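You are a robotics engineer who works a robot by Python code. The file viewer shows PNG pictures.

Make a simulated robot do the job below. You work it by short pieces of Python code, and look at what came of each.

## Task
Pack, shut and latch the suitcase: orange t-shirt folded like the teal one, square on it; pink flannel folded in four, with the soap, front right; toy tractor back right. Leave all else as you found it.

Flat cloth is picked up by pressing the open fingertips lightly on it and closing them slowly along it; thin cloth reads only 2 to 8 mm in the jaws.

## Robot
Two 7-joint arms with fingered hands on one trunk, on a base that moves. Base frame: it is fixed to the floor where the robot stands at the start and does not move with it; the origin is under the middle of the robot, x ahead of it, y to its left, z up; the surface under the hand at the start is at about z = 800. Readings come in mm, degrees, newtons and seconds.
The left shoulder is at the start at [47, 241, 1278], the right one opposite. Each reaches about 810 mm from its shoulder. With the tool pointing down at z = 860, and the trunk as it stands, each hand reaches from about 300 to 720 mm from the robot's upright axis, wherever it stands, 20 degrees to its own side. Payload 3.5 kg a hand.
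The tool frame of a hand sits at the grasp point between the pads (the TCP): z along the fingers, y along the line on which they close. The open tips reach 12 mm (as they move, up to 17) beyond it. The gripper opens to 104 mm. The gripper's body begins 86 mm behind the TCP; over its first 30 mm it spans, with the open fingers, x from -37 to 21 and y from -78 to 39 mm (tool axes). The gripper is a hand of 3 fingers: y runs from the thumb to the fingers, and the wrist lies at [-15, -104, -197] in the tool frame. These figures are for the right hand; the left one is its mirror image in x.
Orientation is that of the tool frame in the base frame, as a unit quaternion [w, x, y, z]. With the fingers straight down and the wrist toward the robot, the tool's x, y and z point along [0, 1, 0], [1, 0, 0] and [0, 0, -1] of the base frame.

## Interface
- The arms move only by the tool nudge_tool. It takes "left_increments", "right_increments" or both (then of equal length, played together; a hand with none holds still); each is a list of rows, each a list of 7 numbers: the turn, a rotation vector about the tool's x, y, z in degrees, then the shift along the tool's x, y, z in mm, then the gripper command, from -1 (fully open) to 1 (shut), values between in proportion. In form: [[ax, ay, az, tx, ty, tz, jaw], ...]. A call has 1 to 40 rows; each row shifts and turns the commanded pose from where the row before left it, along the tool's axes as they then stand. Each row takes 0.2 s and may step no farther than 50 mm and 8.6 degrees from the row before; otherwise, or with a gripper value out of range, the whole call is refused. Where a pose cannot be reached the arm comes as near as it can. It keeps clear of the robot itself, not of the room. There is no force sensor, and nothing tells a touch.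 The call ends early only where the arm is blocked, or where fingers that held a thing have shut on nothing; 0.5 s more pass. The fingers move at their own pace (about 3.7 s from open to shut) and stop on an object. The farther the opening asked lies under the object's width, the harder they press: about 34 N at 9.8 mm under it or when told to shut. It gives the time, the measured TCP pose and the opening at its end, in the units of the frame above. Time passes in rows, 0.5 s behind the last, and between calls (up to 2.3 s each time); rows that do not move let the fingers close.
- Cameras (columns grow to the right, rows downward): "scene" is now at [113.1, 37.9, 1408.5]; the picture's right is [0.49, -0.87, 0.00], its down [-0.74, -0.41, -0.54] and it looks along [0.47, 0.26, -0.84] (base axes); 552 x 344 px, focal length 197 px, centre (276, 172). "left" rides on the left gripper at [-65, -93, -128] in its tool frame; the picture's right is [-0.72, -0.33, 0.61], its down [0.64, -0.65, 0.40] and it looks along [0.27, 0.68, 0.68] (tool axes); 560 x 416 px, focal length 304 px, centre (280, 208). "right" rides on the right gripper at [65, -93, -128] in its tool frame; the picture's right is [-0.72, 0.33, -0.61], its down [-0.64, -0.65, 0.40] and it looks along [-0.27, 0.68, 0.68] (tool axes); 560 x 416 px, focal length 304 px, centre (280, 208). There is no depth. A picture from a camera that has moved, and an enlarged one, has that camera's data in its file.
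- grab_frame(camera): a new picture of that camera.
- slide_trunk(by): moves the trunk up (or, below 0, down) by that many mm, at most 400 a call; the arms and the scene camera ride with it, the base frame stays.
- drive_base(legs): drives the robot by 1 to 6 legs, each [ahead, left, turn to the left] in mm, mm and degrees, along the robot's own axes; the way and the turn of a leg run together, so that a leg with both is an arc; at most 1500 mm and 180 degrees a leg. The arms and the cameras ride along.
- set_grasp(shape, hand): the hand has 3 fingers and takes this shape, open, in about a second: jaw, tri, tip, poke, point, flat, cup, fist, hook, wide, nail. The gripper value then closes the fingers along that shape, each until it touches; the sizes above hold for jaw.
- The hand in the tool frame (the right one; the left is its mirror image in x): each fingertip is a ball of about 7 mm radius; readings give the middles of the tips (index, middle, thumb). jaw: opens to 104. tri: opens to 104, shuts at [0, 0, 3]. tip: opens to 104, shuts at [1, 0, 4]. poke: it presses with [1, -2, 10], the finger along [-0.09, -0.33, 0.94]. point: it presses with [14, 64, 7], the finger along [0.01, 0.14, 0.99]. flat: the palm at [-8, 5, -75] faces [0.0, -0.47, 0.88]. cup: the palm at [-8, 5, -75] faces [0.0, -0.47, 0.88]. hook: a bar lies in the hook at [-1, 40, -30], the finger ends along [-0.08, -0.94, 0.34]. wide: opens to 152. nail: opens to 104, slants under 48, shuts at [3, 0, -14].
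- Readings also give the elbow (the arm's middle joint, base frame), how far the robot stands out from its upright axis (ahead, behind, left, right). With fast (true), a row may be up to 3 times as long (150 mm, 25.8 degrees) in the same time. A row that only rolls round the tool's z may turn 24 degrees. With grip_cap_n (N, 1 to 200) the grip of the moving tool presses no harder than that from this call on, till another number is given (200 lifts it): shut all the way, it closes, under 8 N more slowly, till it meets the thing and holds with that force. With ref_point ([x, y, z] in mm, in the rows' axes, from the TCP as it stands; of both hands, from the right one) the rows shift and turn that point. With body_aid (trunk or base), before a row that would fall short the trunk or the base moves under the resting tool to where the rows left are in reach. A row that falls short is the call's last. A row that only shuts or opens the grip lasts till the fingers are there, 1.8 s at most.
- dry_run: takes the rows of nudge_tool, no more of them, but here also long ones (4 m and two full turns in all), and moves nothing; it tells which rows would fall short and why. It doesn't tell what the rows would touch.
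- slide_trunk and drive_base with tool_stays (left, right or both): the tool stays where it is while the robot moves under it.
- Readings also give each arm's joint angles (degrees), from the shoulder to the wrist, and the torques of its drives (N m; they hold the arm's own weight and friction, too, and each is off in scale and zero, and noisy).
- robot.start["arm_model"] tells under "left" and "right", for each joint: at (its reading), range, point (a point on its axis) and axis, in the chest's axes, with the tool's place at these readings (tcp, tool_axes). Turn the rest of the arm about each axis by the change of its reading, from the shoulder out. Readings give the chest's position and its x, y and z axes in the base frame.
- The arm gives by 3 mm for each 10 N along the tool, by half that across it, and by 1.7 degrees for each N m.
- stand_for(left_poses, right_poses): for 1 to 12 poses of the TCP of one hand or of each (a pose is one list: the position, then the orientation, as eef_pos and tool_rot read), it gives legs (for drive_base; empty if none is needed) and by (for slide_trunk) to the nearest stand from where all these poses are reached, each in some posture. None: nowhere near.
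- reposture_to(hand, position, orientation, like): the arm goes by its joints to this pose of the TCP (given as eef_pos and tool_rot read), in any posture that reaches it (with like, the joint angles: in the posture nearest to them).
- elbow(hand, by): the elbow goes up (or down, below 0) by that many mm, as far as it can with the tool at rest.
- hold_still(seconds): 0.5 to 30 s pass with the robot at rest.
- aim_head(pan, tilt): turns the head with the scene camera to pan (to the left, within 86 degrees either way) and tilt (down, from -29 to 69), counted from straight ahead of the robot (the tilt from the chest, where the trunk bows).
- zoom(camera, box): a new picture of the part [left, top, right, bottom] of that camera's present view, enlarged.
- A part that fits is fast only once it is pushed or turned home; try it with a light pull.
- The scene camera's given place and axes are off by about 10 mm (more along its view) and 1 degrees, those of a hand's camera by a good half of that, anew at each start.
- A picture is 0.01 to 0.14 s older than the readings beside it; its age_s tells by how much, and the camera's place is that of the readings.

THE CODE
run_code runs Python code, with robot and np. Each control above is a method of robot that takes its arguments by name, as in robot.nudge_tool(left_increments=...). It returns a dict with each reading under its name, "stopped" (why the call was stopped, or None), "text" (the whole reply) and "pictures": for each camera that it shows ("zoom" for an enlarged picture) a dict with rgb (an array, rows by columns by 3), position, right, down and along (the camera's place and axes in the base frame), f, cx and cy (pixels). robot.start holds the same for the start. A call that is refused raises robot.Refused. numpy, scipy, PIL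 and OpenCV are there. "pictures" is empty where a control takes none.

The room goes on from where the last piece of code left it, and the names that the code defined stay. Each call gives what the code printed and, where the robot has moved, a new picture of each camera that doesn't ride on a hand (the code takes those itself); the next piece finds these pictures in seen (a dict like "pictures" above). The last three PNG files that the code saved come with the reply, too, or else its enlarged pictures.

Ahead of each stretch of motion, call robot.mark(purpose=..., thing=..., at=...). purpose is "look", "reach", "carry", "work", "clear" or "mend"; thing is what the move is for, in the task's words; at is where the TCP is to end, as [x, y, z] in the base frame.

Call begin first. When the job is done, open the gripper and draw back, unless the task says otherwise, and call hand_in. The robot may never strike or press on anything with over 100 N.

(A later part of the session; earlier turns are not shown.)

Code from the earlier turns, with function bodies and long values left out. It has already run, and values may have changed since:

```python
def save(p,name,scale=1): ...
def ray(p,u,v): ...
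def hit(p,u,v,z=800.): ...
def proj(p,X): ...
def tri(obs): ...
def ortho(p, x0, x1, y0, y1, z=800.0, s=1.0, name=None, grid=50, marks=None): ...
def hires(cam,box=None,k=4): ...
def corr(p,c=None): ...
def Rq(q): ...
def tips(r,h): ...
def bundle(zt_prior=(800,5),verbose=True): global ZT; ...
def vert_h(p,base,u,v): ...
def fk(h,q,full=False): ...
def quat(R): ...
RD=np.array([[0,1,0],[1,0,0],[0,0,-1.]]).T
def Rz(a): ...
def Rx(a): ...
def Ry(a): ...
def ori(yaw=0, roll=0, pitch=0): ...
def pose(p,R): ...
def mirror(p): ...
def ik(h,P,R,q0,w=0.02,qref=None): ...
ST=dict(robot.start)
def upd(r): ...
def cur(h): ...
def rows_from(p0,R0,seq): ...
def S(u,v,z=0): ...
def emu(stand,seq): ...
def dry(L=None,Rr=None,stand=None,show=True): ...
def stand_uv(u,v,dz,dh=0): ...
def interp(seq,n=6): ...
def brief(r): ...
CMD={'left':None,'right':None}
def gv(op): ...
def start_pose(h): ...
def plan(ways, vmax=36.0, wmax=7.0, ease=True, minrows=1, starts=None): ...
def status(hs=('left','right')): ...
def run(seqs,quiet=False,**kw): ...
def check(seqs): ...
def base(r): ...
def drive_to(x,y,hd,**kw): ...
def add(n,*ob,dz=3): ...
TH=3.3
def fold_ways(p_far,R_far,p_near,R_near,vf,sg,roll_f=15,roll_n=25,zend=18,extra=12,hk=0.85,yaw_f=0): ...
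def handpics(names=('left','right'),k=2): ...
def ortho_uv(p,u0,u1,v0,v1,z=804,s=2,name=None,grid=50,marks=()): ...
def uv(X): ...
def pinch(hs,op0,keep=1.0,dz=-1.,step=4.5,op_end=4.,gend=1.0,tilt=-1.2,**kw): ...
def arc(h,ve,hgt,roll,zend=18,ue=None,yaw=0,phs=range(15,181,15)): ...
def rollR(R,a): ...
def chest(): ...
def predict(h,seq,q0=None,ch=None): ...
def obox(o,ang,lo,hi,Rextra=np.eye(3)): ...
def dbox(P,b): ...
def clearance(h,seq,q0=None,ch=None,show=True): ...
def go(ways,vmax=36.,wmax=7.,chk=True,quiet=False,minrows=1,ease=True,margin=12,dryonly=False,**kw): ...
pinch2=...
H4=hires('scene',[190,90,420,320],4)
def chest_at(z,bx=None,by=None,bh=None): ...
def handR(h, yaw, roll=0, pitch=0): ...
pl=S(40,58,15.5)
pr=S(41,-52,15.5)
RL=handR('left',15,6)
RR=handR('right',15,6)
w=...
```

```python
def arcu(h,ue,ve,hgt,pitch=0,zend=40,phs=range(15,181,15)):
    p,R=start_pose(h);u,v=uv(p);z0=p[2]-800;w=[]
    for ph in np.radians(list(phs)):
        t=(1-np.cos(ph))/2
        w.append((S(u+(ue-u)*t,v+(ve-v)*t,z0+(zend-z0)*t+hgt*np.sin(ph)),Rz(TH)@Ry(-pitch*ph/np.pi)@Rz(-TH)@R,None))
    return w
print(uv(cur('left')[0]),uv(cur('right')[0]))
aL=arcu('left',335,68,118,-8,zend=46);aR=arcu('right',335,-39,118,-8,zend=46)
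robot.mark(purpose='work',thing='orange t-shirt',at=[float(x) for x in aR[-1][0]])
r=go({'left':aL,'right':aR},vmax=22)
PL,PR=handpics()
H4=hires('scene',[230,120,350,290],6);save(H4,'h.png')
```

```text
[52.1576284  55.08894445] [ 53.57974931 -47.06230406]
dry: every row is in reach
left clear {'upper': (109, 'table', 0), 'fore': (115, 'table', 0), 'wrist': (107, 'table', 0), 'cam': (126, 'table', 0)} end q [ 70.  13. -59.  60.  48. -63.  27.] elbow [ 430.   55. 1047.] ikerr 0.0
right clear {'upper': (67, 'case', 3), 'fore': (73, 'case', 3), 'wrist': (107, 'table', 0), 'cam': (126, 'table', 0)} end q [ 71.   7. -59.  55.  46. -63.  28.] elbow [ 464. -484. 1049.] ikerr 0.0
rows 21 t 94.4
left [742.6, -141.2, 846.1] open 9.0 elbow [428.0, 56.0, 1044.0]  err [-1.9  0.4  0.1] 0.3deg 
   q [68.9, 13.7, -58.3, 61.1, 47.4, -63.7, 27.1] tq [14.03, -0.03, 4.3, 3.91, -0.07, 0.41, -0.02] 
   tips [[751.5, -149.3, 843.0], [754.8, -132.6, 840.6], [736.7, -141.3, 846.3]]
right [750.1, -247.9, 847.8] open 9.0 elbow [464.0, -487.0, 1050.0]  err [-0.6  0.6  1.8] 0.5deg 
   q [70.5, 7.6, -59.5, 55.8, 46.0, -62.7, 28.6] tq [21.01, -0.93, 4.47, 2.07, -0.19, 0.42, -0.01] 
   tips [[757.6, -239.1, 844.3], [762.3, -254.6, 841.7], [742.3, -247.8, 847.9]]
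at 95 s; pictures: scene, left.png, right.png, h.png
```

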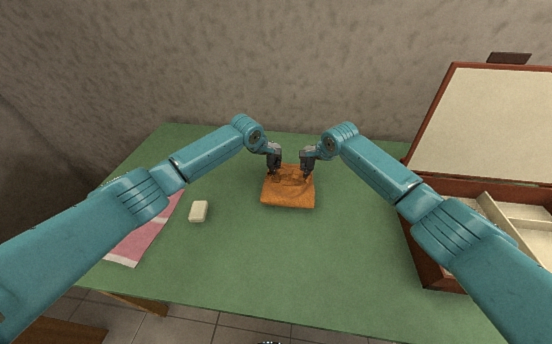

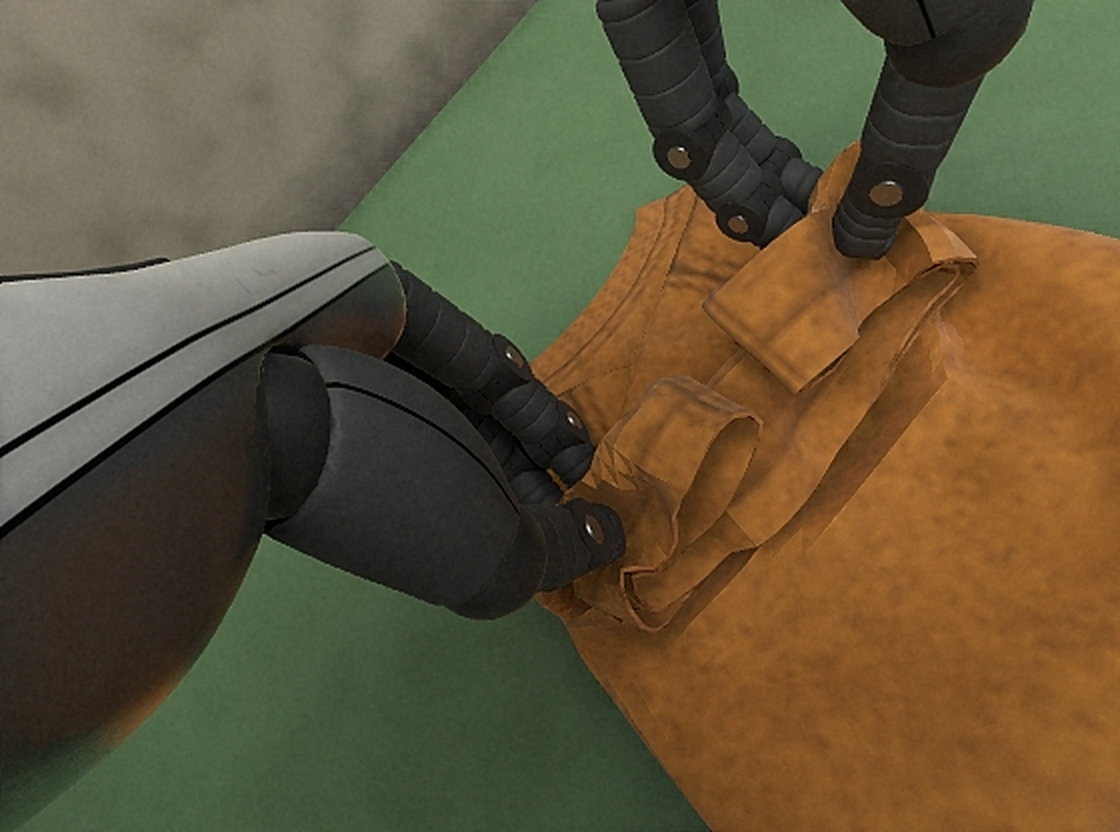

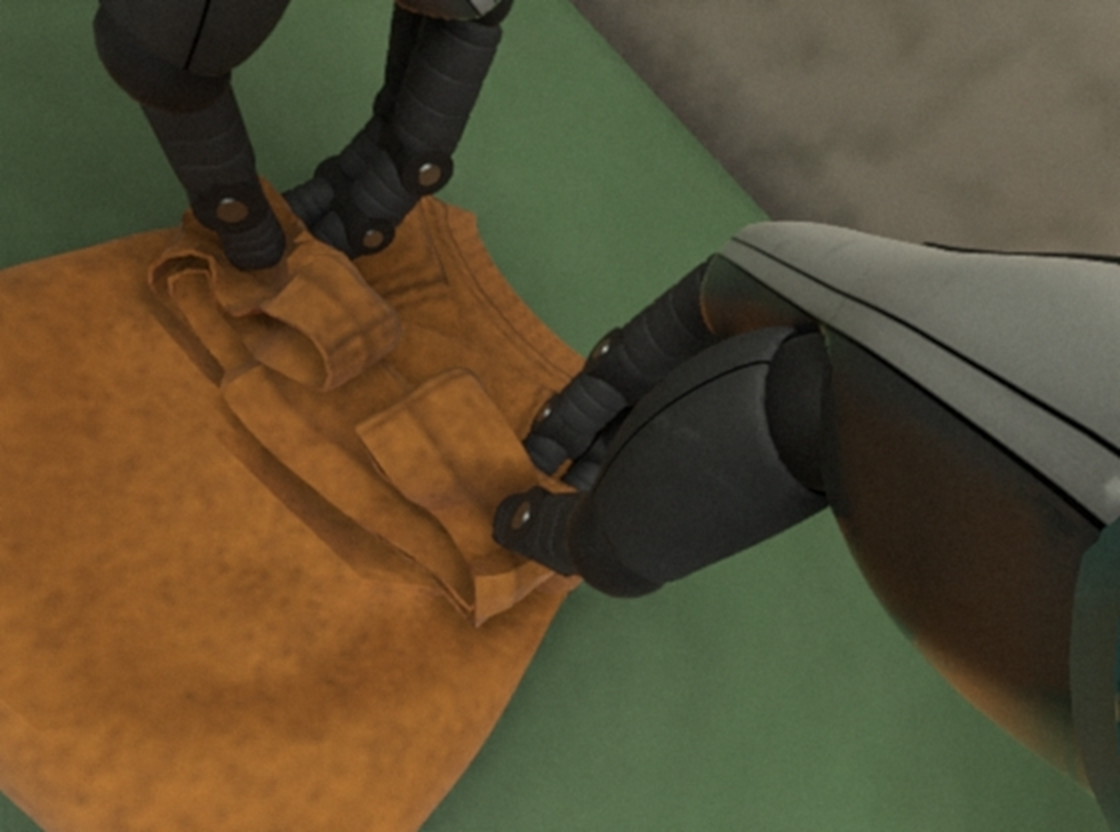

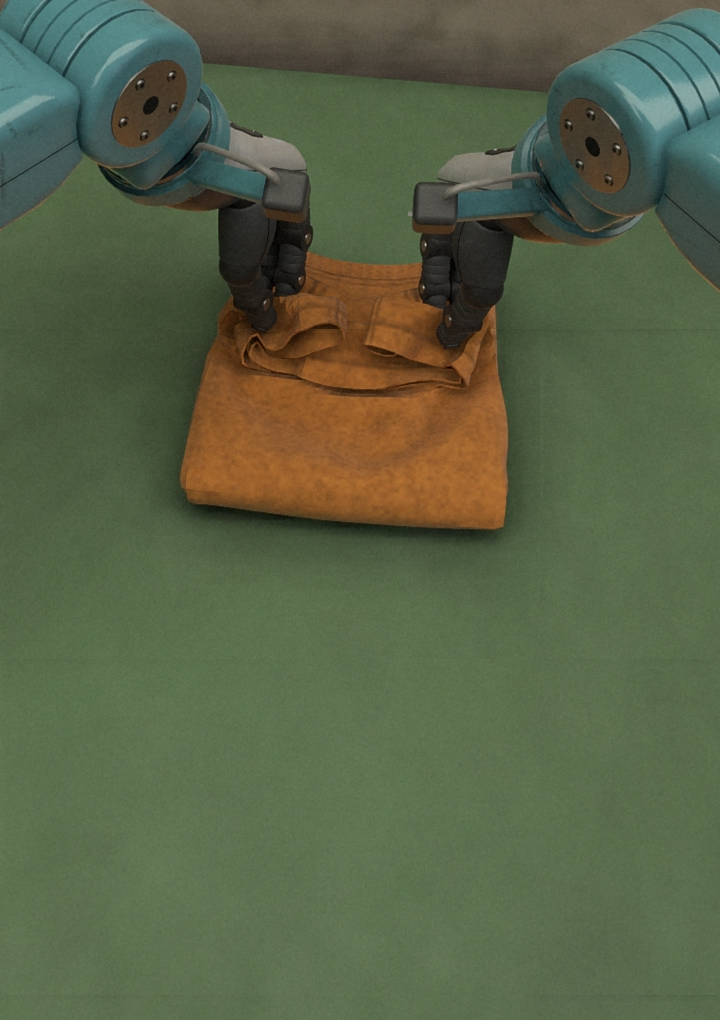

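```python
ortho_uv(H4,150,480,-120,150,z=815,s=3,grid=25,name='o0.png',marks=[uv(cur('left')[0]),uv(cur('right')[0])])
c4=corr(H4);cl=corr(PL);cr=corr(PR)
for n,(u,v) in dict(foldL=(186,500),foldM=(345,521),foldR=(505,527)).items(): print(n,[uv(hit(c4,u,v,z)).round(1) for z in(808,815)])
print('collar mid',uv(hit(c4,360,263,804)),uv(hit(cl,600/2,282/2,804)),uv(hit(cr,520/2,297/2,804)))
print('peakR',uv(hit(cl,638/2,209/2,804)),'peakL',uv(hit(cr,474/2,214/2,804)))
```

```text
foldL [array([219.9,  96.1]), array([215.1,  94.9])]
foldM [array([218.7,   9.5]), array([213.9,   9.4])]
foldR [array([227.1, -75.3]), array([222.2, -74.3])]
collar mid [425.14128515  19.64723851] [429.42717075  -0.69542716] [424.94260851  25.43124005]
peakR [441.48397217 -37.08247337] peakL [438.79048321  68.06419318]
at 95 s; pictures: o0.png
```

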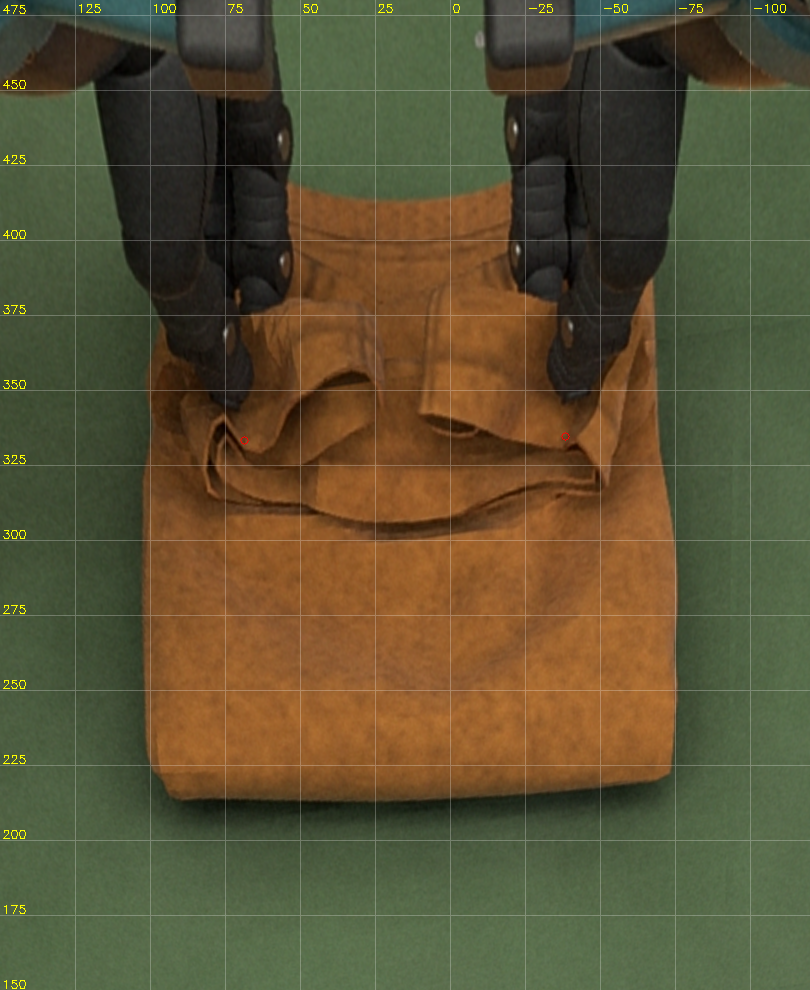

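```python
def show3(n,obs):
    X,e=tri([(corr(p),u,v) for p,u,v in obs]);print(n,uv(X).round(1),'z',X[2].round(1),e);return X
show3('hemR',[(PR,477/2,625/2),(PL,976/2,263/2),(H4,470,387)])
show3('hemL',[(PR,150/2,275/2),(PL,652/2,630/2),(H4,243,371)])
show3('kink',[(PR,223/2,383/2),(PL,755/2,548/2),(H4,299,378)])
show3('flapR corner',[(PR,357/2,428/2),(PL,797/2,392/2),(H4,366,346)])
go({'left':[(CMD['left'][0]+[0,0,-2],CMD['left'][1],gv(30)),(CMD['left'][0]+[-18,3,-2],CMD['left'][1],gv(62))],
    'right':[(CMD['right'][0]+[0,0,-2],CMD['right'][1],gv(30)),(CMD['right'][0]+[-18,-3,-2],CMD['right'][1],gv(62))]},vmax=4,minrows=10,ease=False)
PL,PR=handpics()
H4=hires('scene',[230,120,350,230],6);save(H4,'h.png')
```

```text
hemR [305.6 -51.6] z 828.1 [array([1.6, 0.7]), array([0.4, 0.4]), array([-1.5,  0. ])]
hemL [304.1  79.6] z 826.7 [array([2. , 5.1]), array([1.7, 2.8]), array([-2.6, -5.3])]
kink [299.3  44.7] z 827.6 [array([0.3, 0.7]), array([-0.1,  0.9]), array([ 0.1, -0.7])]
flapR corner [309.9   9. ] z 848.4 [array([1. , 0.1]), array([0.8, 0.3]), array([-0.8, -0.3])]
dry: every row is in reach
left clear {'upper': (173, 'table', 9), 'fore': (179, 'table', 9), 'wrist': (131, 'table', 0), 'cam': (159, 'table', 9)} end q [ 67.  17. -59.  67.  46. -65.  30.] elbow [ 420.   70. 1036.] ikerr 0.0
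right clear {'upper': (106, 'case', 9), 'fore': (112, 'case', 9), 'wrist': (131, 'table', 0), 'cam': (159, 'table', 9)} end q [ 68.  11. -60.  63.  44. -65.  32.] elbow [ 459. -502. 1040.] ikerr 0.0
rows 10 t 97.4
left [725.2, -138.1, 844.4] open 62.0 elbow [421.0, 74.0, 1039.0]  err [-1.3  0.5  0.4] 0.3deg 
   q [67.6, 17.2, -60.0, 68.0, 47.7, -65.1, 30.8] tq [14.01, 0.22, 4.95, 3.91, 0.09, 0.35, -0.09] 
   tips [[760.8, -151.8, 836.8], [763.9, -135.5, 833.5], [686.8, -129.5, 845.5]]
right [731.7, -251.2, 845.4] open 61.2 elbow [458.0, -505.0, 1038.0]  err [-1.   0.3  1.4] 0.5deg 
   q [68.0, 11.0, -59.8, 64.2, 44.2, -65.2, 32.7] tq [20.58, -0.59, 5.47, 2.2, -0.13, 0.36, -0.06] 
   tips [[764.9, -232.6, 838.9], [769.7, -249.3, 835.6], [695.0, -264.2, 846.8]]
at 97 s; pictures: scene, left.png, right.png, h.png
```

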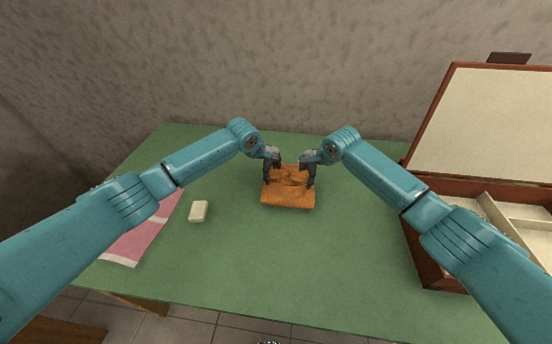

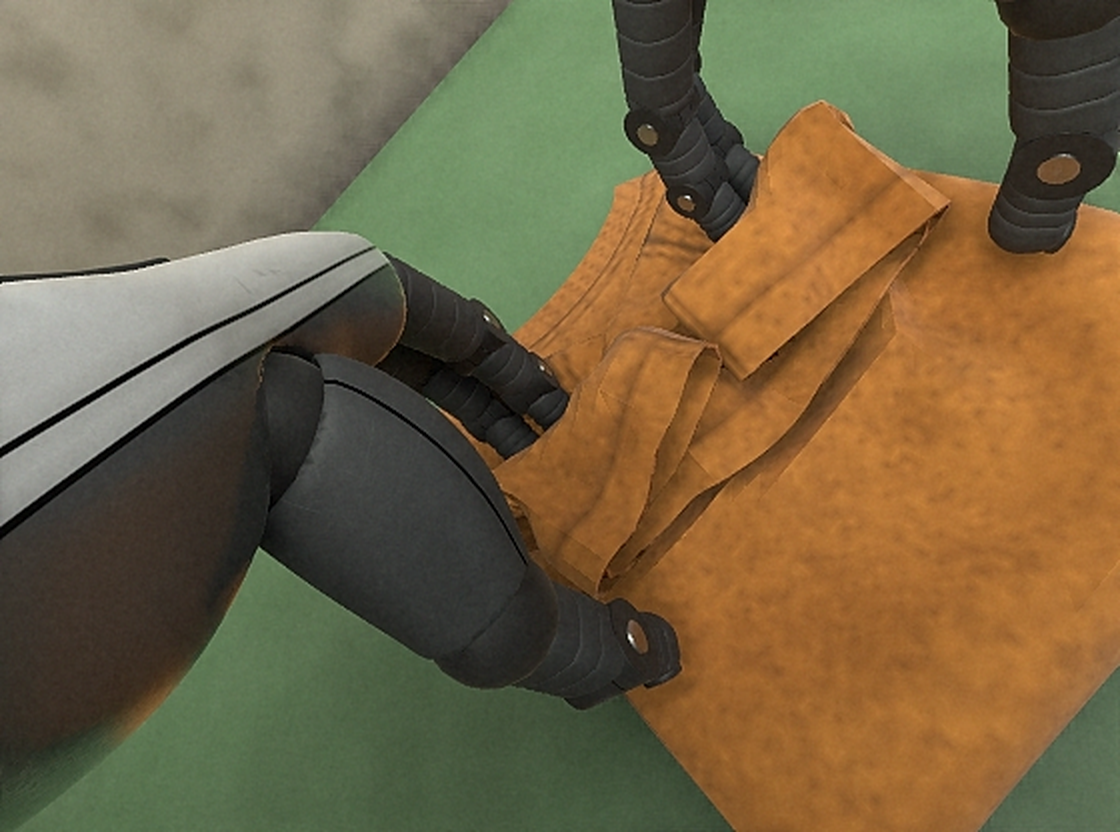

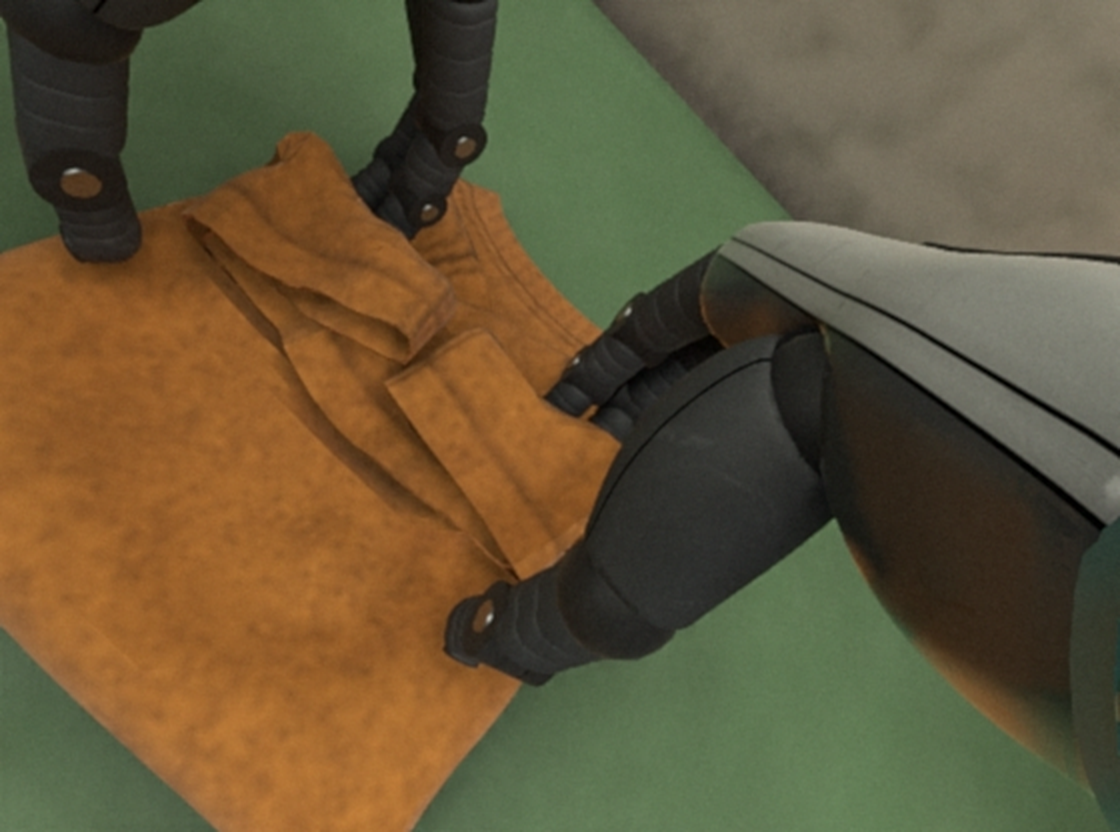

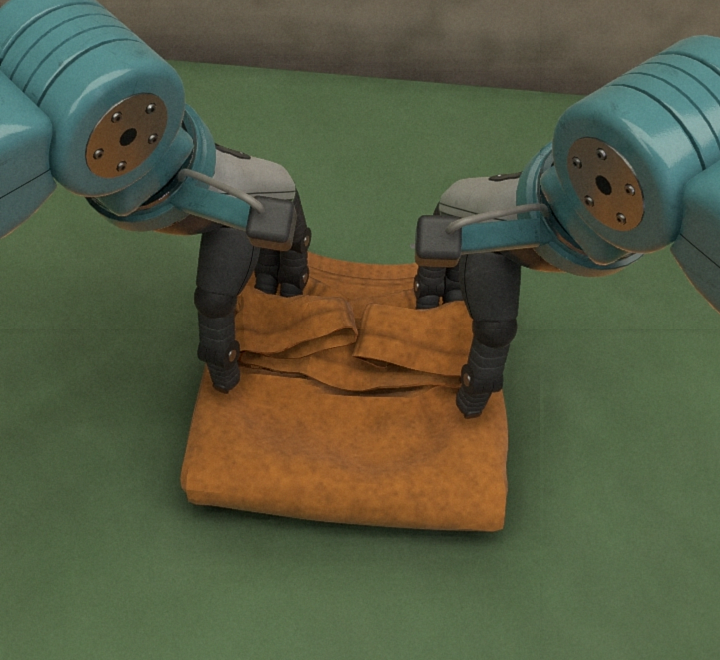

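```python
show3('hemR',[(PR,517/2,580/2),(PL,950/2,206/2)])
show3('hemL',[(PR,187/2,215/2),(PL,603/2,595/2)])
show3('kink',[(PR,283/2,346/2),(PL,722/2,483/2)])
def tcp_for(h,R,i,X): return np.asarray(X)-R@np.array(ST[h+'_fingertips'][i])
w={}
for h,v in(('left',70),('right',-41)):
    R1=handR(h,15,6,3);R2=handR(h,15,6,16);R3=handR(h,15,6,22)
    w[h]=[(tcp_for(h,R1,2,S(286,v,32)),R1,None),(tcp_for(h,R2,2,S(305,v,29.5)),R2,None),(tcp_for(h,R3,2,S(350,v,31)),R3,None),(tcp_for(h,R3,2,S(405,v,30)),R3,None),(tcp_for(h,R3,2,S(400,v,65)),R3,None)]
robot.mark(purpose='work',thing='orange t-shirt',at=[float(x) for x in w['right'][3][0]])
r=go(w,vmax=11,wmax=4)
PL,PR=handpics()
H4=hires('scene',[230,120,350,230],6);save(H4,'h.png')
```

```text
hemR [297.8 -50.6] z 841.5 [array([ 0.5, -0.4]), array([0.5, 0.4])]
hemL [300.3  84.4] z 838.3 [array([-0.8,  0.5]), array([-0.6, -0.7])]
kink [297.9  41. ] z 832.9 [array([ 0.2, -0.1]), array([0.2, 0.2])]
dry: every row is in reach
left clear {'upper': (141, 'table', 6), 'fore': (137, 'table', 15), 'wrist': (106, 'table', 14), 'cam': (102, 'table', 14)} end q [ 71.  10. -63.  52.  26. -36.  35.] elbow [ 435.   37. 1050.] ikerr 0.0
right clear {'upper': (70, 'case', 6), 'fore': (76, 'case', 6), 'wrist': (106, 'table', 15), 'cam': (102, 'table', 15)} end q [ 72.   3. -63.  46.  24. -35.  37.] elbow [ 466. -463. 1055.] ikerr 0.0
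rows 20 t 101.9
left [842.4, -143.2, 882.7] open 63.0 elbow [435.0, 39.0, 1051.0]  err [-1.1  1.6  0.3] 0.4deg 
   q [71.2, 10.6, -63.5, 52.6, 26.7, -36.3, 35.5] tq [15.22, -1.39, 4.38, 3.88, -0.21, 0.53, 0.0] 
   tips [[877.4, -156.9, 892.7], [881.5, -140.5, 891.9], [808.2, -134.8, 865.6]]
right [847.8, -233.4, 883.7] open 61.8 elbow [466.0, -466.0, 1054.0]  err [-0.7  0.5  2.1] 0.3deg 
   q [71.9, 3.8, -62.9, 46.7, 23.3, -35.5, 37.2] tq [21.66, -0.78, 4.7, 2.49, -0.2, 0.45, -0.01] 
   tips [[880.0, -214.9, 894.4], [885.8, -231.6, 893.4], [814.3, -244.8, 867.2]]
at 102 s; pictures: scene, left.png, right.png, h.png
```

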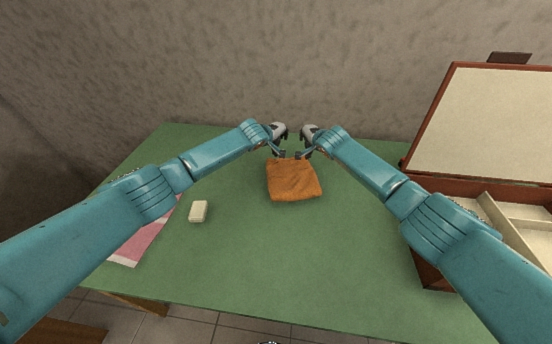

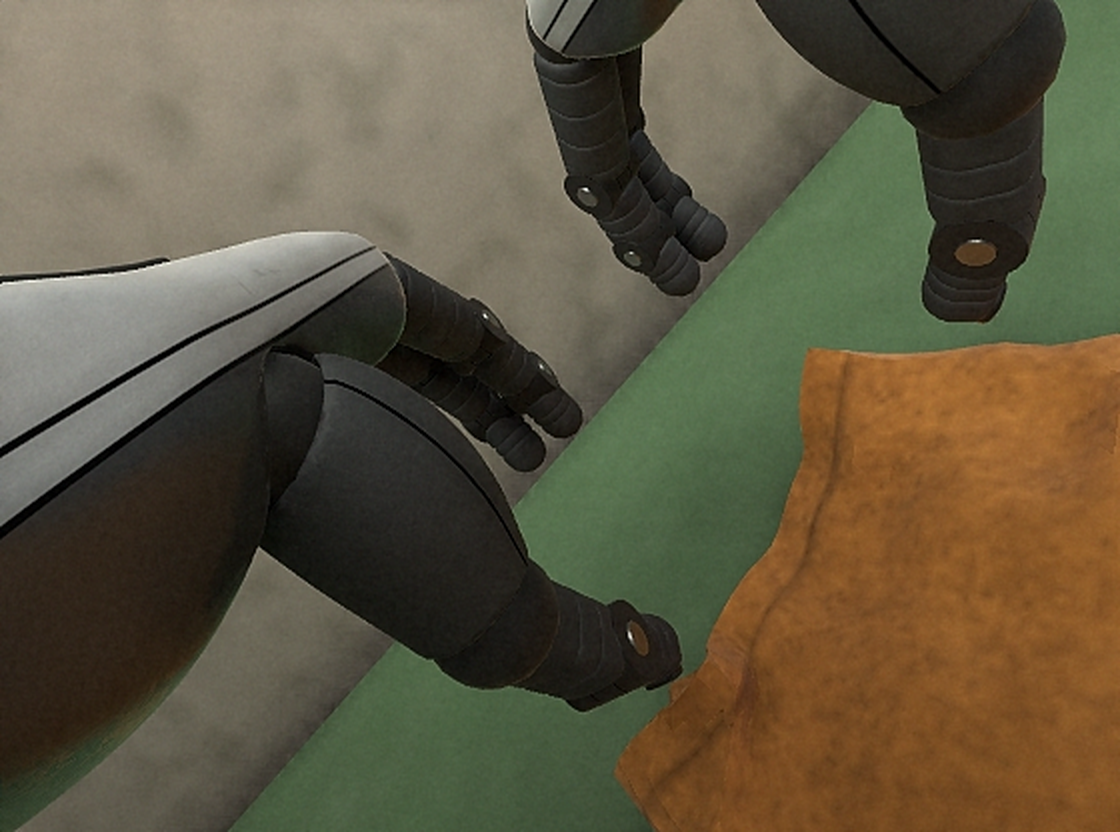

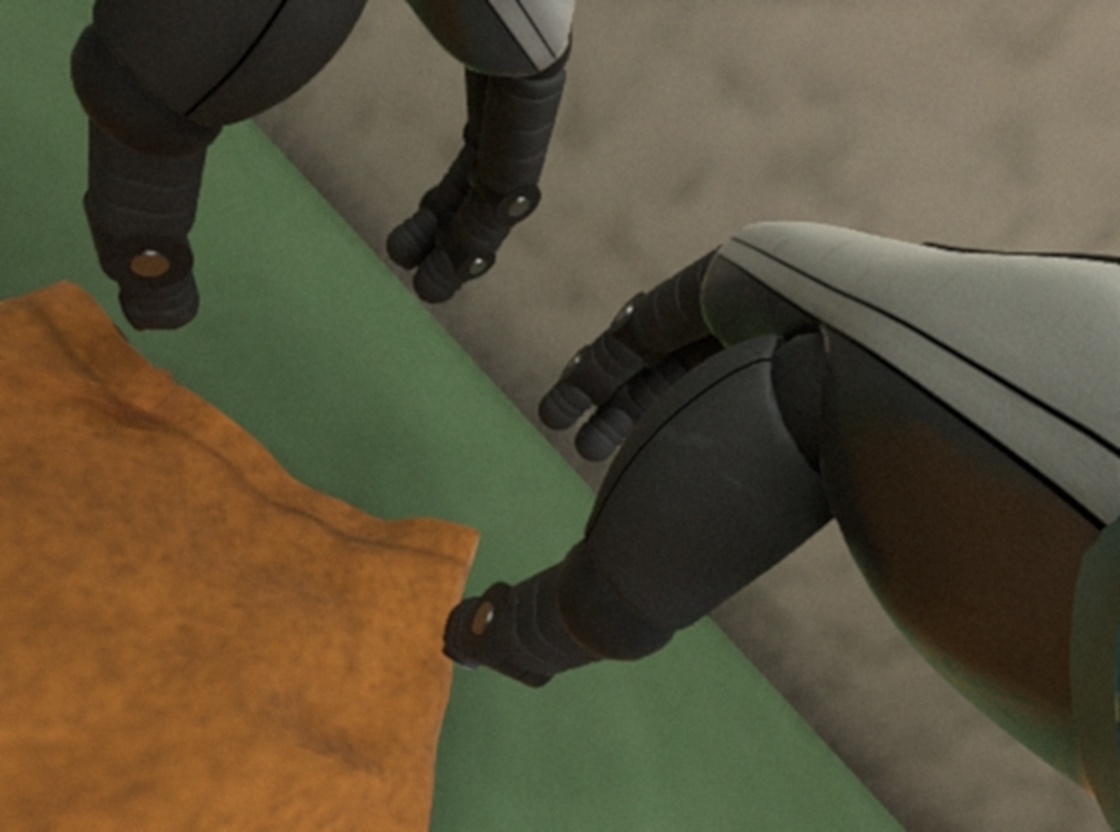

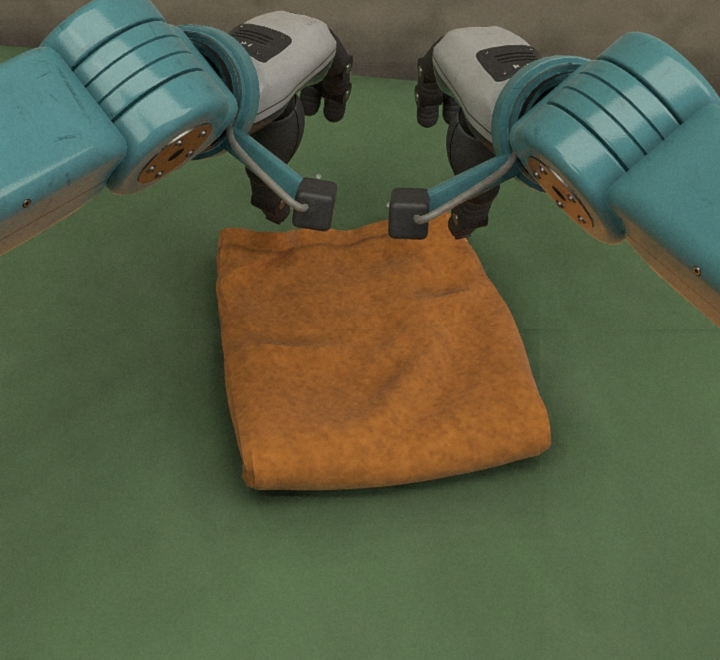

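```python
show3('hemR',[(PR,479/2,530/2),(PL,807/2,349/2)])
show3('hemL',[(PR,68/2,282/2),(PL,616/2,768/2),(H4,222,229)])
ortho_uv(H4,200,520,-150,150,z=820,s=3,grid=25,name='o0.png')
cl=corr(PL);print('peak?',uv(hit(cl,676/2,683/2,804)))
z=hires('left',[290,300,400,416],5);save(z,'a.png')
```

```text
hemR [456.4 -25.2] z 846.8 [array([ 0.4, -0.3]), array([0.4, 0.3])]
hemL [415.8 109.6] z 830.0 [array([ 1.6, -0.7]), array([1.2, 1.5]), array([ 0. , -0.1])]
peak? [446.19860319  88.47352855]
at 102 s; pictures: o0.png, a.png
```

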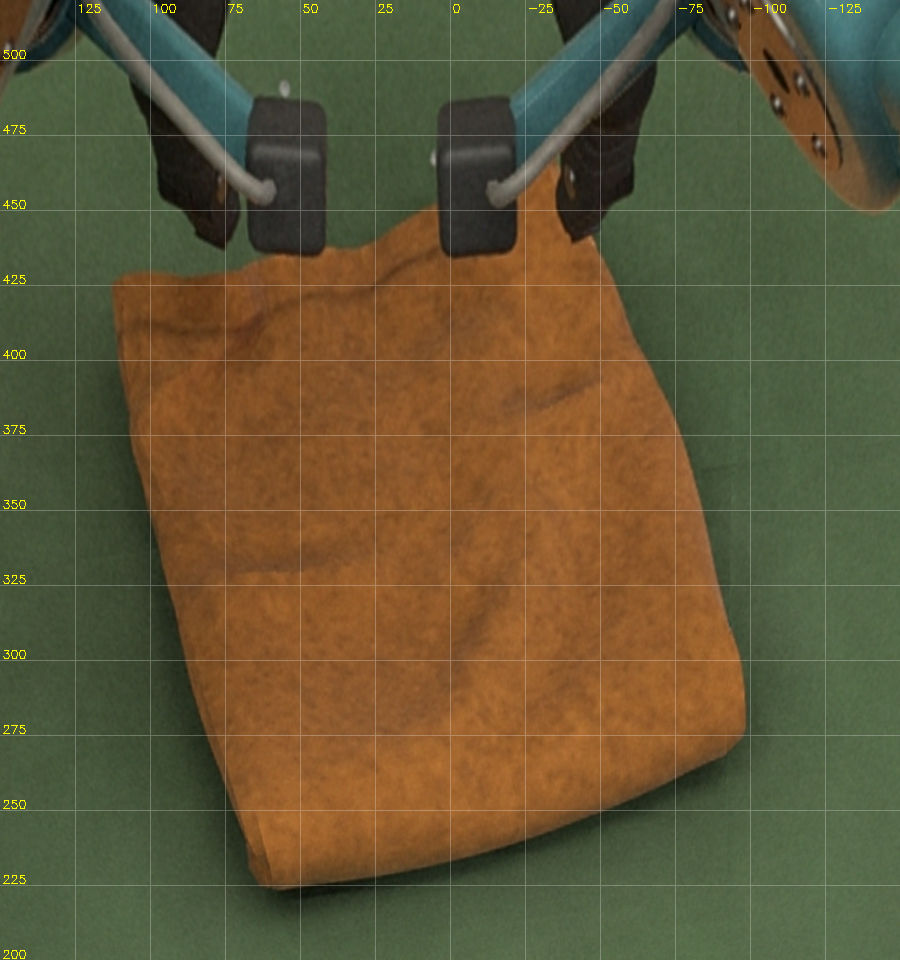

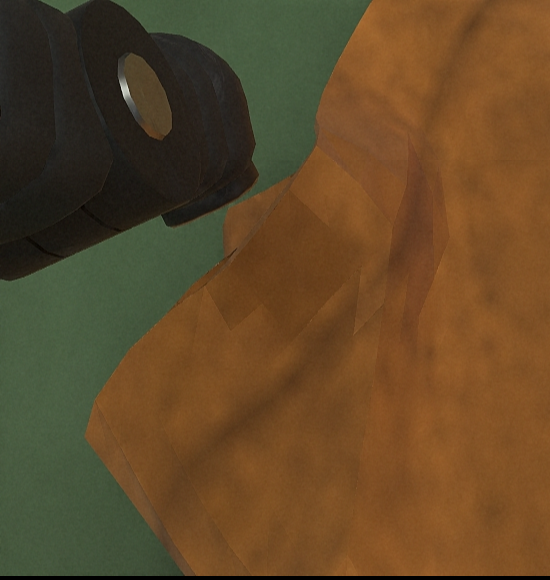

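```python
for y0,y1,pe in((5,169,(150,-90)),(5,150,(150,-90)),(5,140,(150,-90)),(-10,154,(120,-110)),(-10,140,(120,-110)),(-15,149,(100,-60)),(5,130,(170,-80))):
    way=[(S(345,10,60),ori(TH+y0),-1),(S(345,14,24),ori(TH+y0),-1)]
    for t in np.linspace(0,1,9)[1:]:
        way.append((S(345+(pe[0]-345)*t,14+(pe[1]-14)*t,24),ori(TH+y0+(y1-y0)*t),-1))
    L=[(S(330,200,130),handR('left',30),0)]*len(way)
    r=robot.dry_run(right_increments=rows_from(*cur('right'),way),left_increments=rows_from(*cur('left'),L))
    print(y0,y1,pe,brief(r));clearance('right',interp(way,2))
```

```text
5 169 (150, -90) every row is in reach
right clear {'upper': (91, 'case', 8), 'fore': (97, 'case', 8), 'wrist': (110, 'table', 2), 'cam': (121, 'table', 2)} end q [  72.    9.  -71.   56.   91. -108. -122.] elbow [ 465. -493. 1051.] ikerr 0.0
5 150 (150, -90) every row is in reach
right clear {'upper': (86, 'case', 9), 'fore': (92, 'case', 9), 'wrist': (110, 'table', 2), 'cam': (121, 'table', 2)} end q [  69.   15.  -68.   63.   95.  -99. -105.] elbow [ 458. -526. 1042.] ikerr 0.0
5 140 (150, -90) every row is in reach
right clear {'upper': (84, 'case', 10), 'fore': (90, 'case', 10), 'wrist': (110, 'table', 2), 'cam': (121, 'table', 2)} end q [ 68.  19. -67.  68.  95. -94. -96.] elbow [ 452. -545. 1037.] ikerr 0.0
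-10 154 (120, -110) every row is in reach
right clear {'upper': (82, 'case', 8), 'fore': (88, 'case', 8), 'wrist': (110, 'table', 2), 'cam': (116, 'case', 17)} end q [  68.   22.  -70.   75.   97.  -99. -103.] elbow [ 449. -560. 1039.] ikerr 0.0
-10 140 (120, -110) every row is in reach
right clear {'upper': (81, 'case', 8), 'fore': (87, 'case', 11), 'wrist': (110, 'table', 2), 'cam': (107, 'case', 18)} end q [ 66.  27. -69.  80.  98. -91. -92.] elbow [ 439. -584. 1036.] ikerr 0.0
-15 149 (100, -60) every row is in reach
right clear {'upper': (81, 'case', 8), 'fore': (87, 'case', 8), 'wrist': (110, 'table', 2), 'cam': (121, 'table', 2)} end q [ 68.  19. -73.  79.  97. -92. -93.] elbow [ 451. -543. 1034.] ikerr 0.0
5 130 (170, -80) every row is in reach
right clear {'upper': (85, 'case', 10), 'fore': (91, 'case', 10), 'wrist': (110, 'table', 2), 'cam': (121, 'table', 2)} end q [ 68.  18. -65.  65.  95. -90. -90.] elbow [ 453. -540. 1037.] ikerr 0.0
at 102 s; pictures: scene
```

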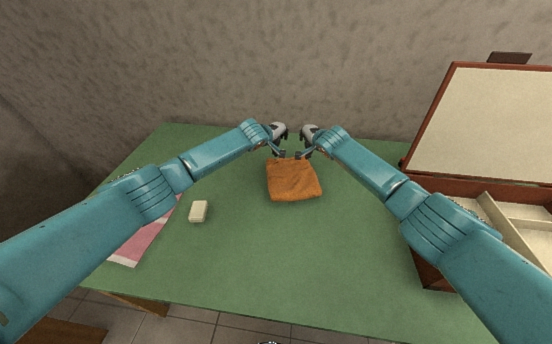

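```python
RR=Rz(TH+5)@Ry(-1)@RD;pr=S(346,14,29)
robot.mark(purpose='reach',thing='orange t-shirt',at=[float(x) for x in pr])
w={'right':[(S(390,-15,100),handR('right',10,3,12),-0.6),(pr+[0,0,40],RR,-1),(pr+[0,0,22],RR,-1)],
   'left':[(S(380,140,110),handR('left',15,6,12),None),(S(310,205,125),handR('left',15,6,0),None),(S(300,210,125),handR('left',15,6,0),None)]}
r=go(w,vmax=25,minrows=8)
r=go({'right':[(pr,RR,None)]},vmax=7)
PL,PR=handpics()
```

```text
dry: every row is in reach
right clear {'upper': (135, 'case', 1), 'fore': (141, 'case', 1), 'wrist': (136, 'table', 10), 'cam': (143, 'table', 0)} end q [ 71.  -4. -64.  51.  25. -65.  48.] elbow [ 460. -427. 1053.] ikerr 0.0
left clear {'upper': (188, 'table', 0), 'fore': (177, 'table', 0), 'wrist': (146, 'table', 0), 'cam': (143, 'table', 0)} end q [ 70.  44. -59.  90.  59. -64.  28.] elbow [ 368.  195. 1080.] ikerr 0.0
rows 11 t 104.5
right [757.5, -194.3, 853.2] open 102.5 elbow [465.0, -433.0, 1065.0]  err [-1.1  0.6  2.2] 0.3deg 
   q [74.3, -2.2, -70.7, 51.7, 29.9, -63.6, 51.7] tq [20.68, -1.64, 4.73, 1.87, -0.43, 0.35, -0.05] 
   tips [[814.3, -179.9, 850.9], [817.5, -196.8, 850.4], [698.4, -203.0, 850.8]]
left [699.9, -1.2, 925.9] open 63.0 elbow [366.0, 197.0, 1080.0]  err [-1.5  0.7  0.9] 0.3deg 
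   q [69.9, 43.8, -58.6, 90.8, 58.3, -64.4, 28.6] tq [12.07, 1.69, 5.77, 2.29, 0.06, 0.57, -0.09] 
   tips [[736.3, -14.7, 922.7], [739.7, 1.7, 920.0], [661.7, 6.8, 922.4]]
dry: every row is in reach
right clear {'upper': (161, 'case', 4), 'fore': (167, 'case', 4), 'wrist': (114, 'table', 4), 'cam': (124, 'table', 4)} end q [ 73.  -4. -71.  47.  29. -60.  51.] elbow [ 460. -425. 1057.] ikerr 0.0
rows 5 t 105.9
right [757.7, -194.0, 830.9] open 102.5 elbow [468.0, -430.0, 1073.0]  err [-0.9  0.9  1.9] 0.3deg 
   q [77.1, -2.4, -81.6, 48.2, 36.7, -57.6, 56.5] tq [21.03, -1.61, 4.85, 0.7, -0.37, 0.31, -0.04] 
   tips [[814.5, -179.6, 828.6], [817.7, -196.5, 828.1], [698.6, -202.7, 828.5]]
at 106 s; pictures: scene, left.png, right.png
```

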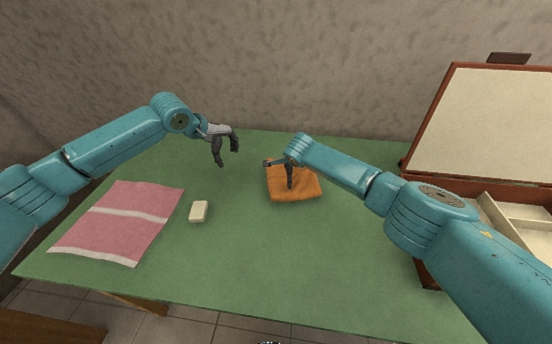

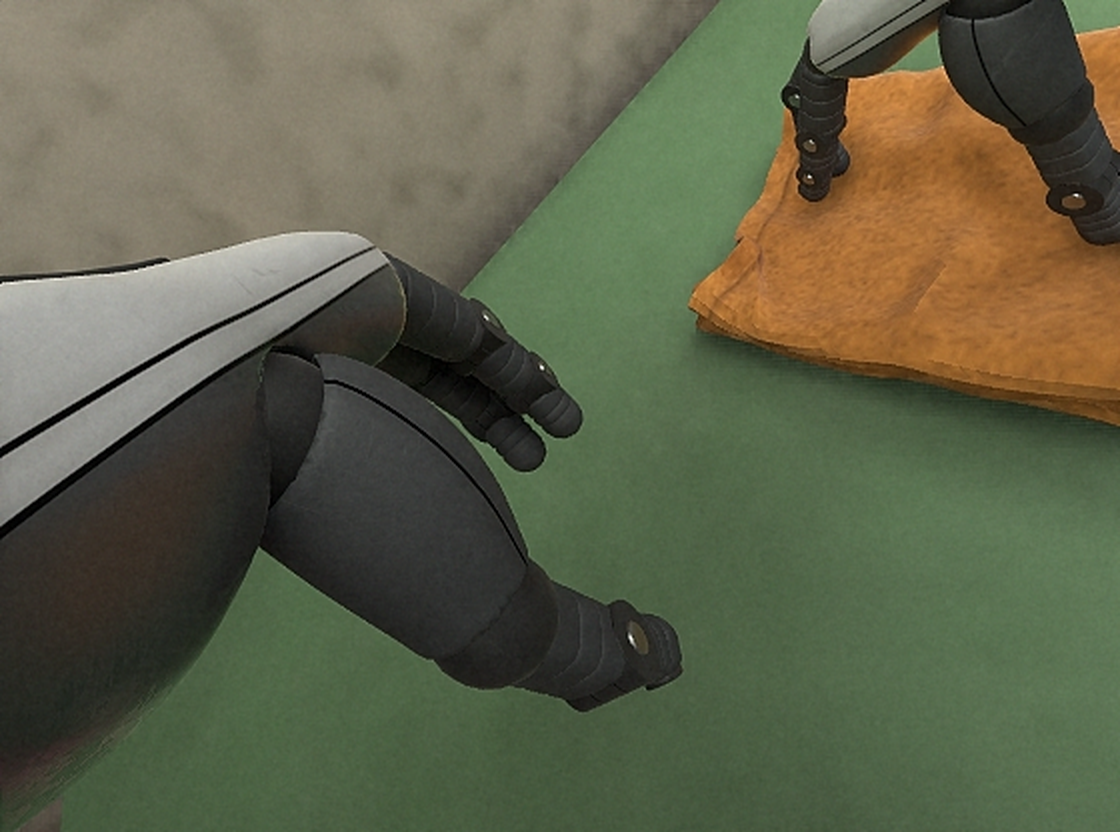

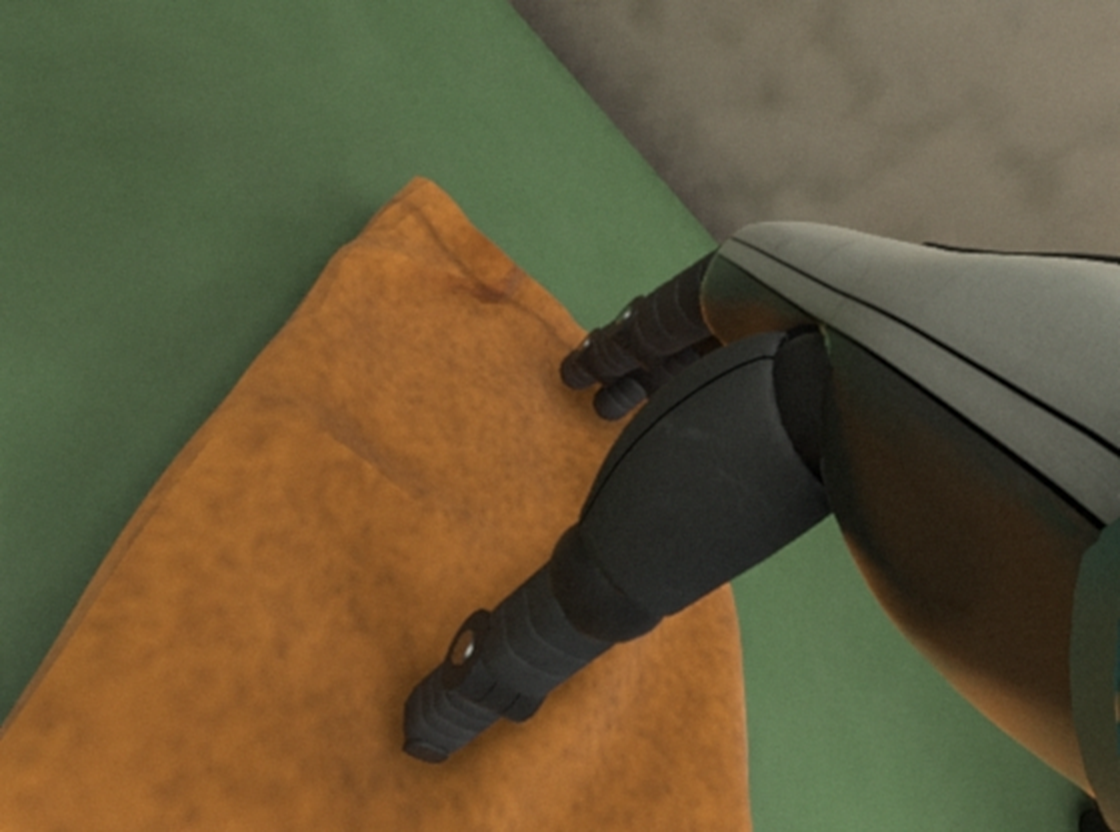

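```python
r=go({'right':[(S(346,14,20.5),RR,None)]},vmax=4,chk=False)
print(ST['right_fingertips'])
PL,PR=handpics()
```

```text
rows 4 t 106.9
right [757.8, -194.1, 822.5] open 102.5 elbow [469.0, -428.0, 1076.0]  err [-0.8  0.8  2. ] 0.3deg 
   q [78.0, -2.7, -85.7, 46.8, 39.3, -55.4, 58.1] tq [20.91, -1.79, 5.16, 0.49, -0.28, 0.29, -0.11] 
   tips [[814.6, -179.7, 820.2], [817.8, -196.6, 819.7], [698.7, -202.8, 820.1]]
[[6.2, 58.2, 3.6], [-11.0, 59.0, 4.0], [-0.2, -59.8, 1.1]]
at 107 s; pictures: scene, left.png, right.png
```

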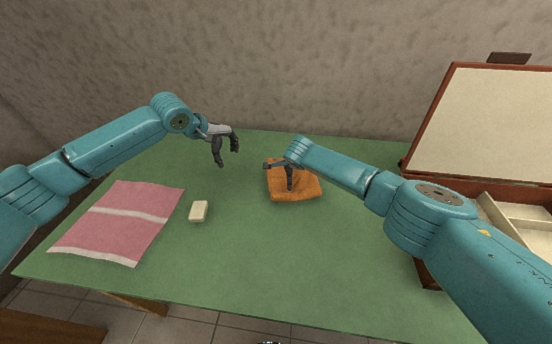

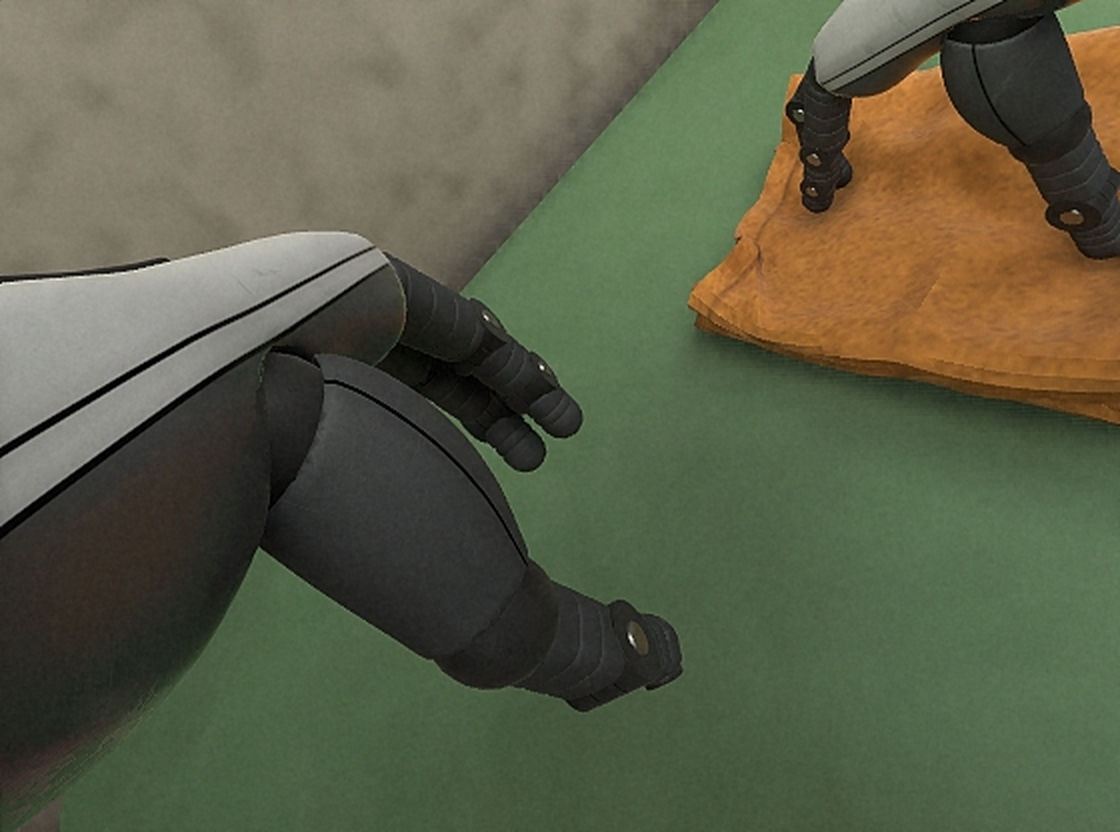

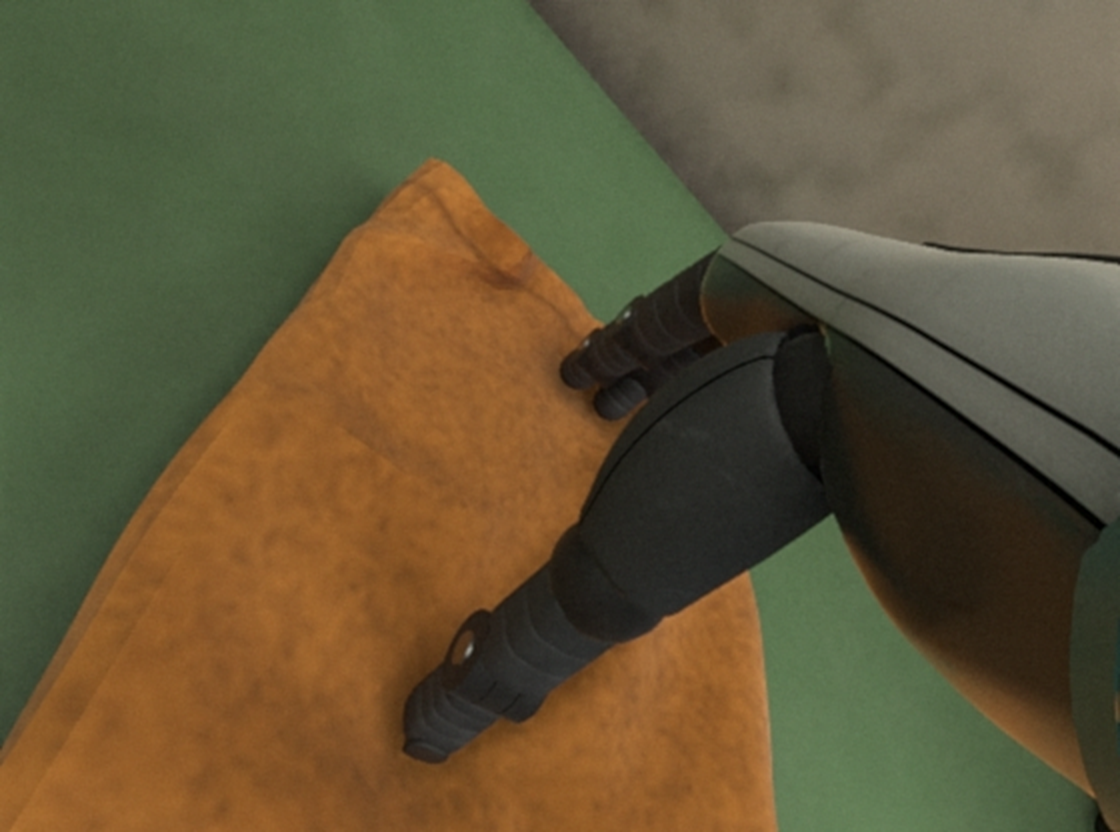

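```python
r=go({'right':[(S(346,14,16.5),RR,None)]},vmax=3,chk=False)
print(ST['right_fingertips'])
```

```text
rows 3 t 107.9
right [757.8, -194.2, 819.0] open 99.8 elbow [468.0, -426.0, 1074.0]  err [-0.8  0.7  2.5] 0.2deg 
   q [77.7, -3.1, -85.6, 45.9, 39.2, -54.8, 57.8] tq [19.57, -1.56, 3.9, 0.61, -0.24, 0.16, -0.05] 
   tips [[814.6, -179.7, 816.5], [817.8, -196.6, 816.1], [698.7, -203.0, 816.8]]
[[6.2, 58.2, 3.6], [-11.0, 59.0, 4.0], [-0.2, -59.8, 1.1]]
at 108 s; pictures: scene
```

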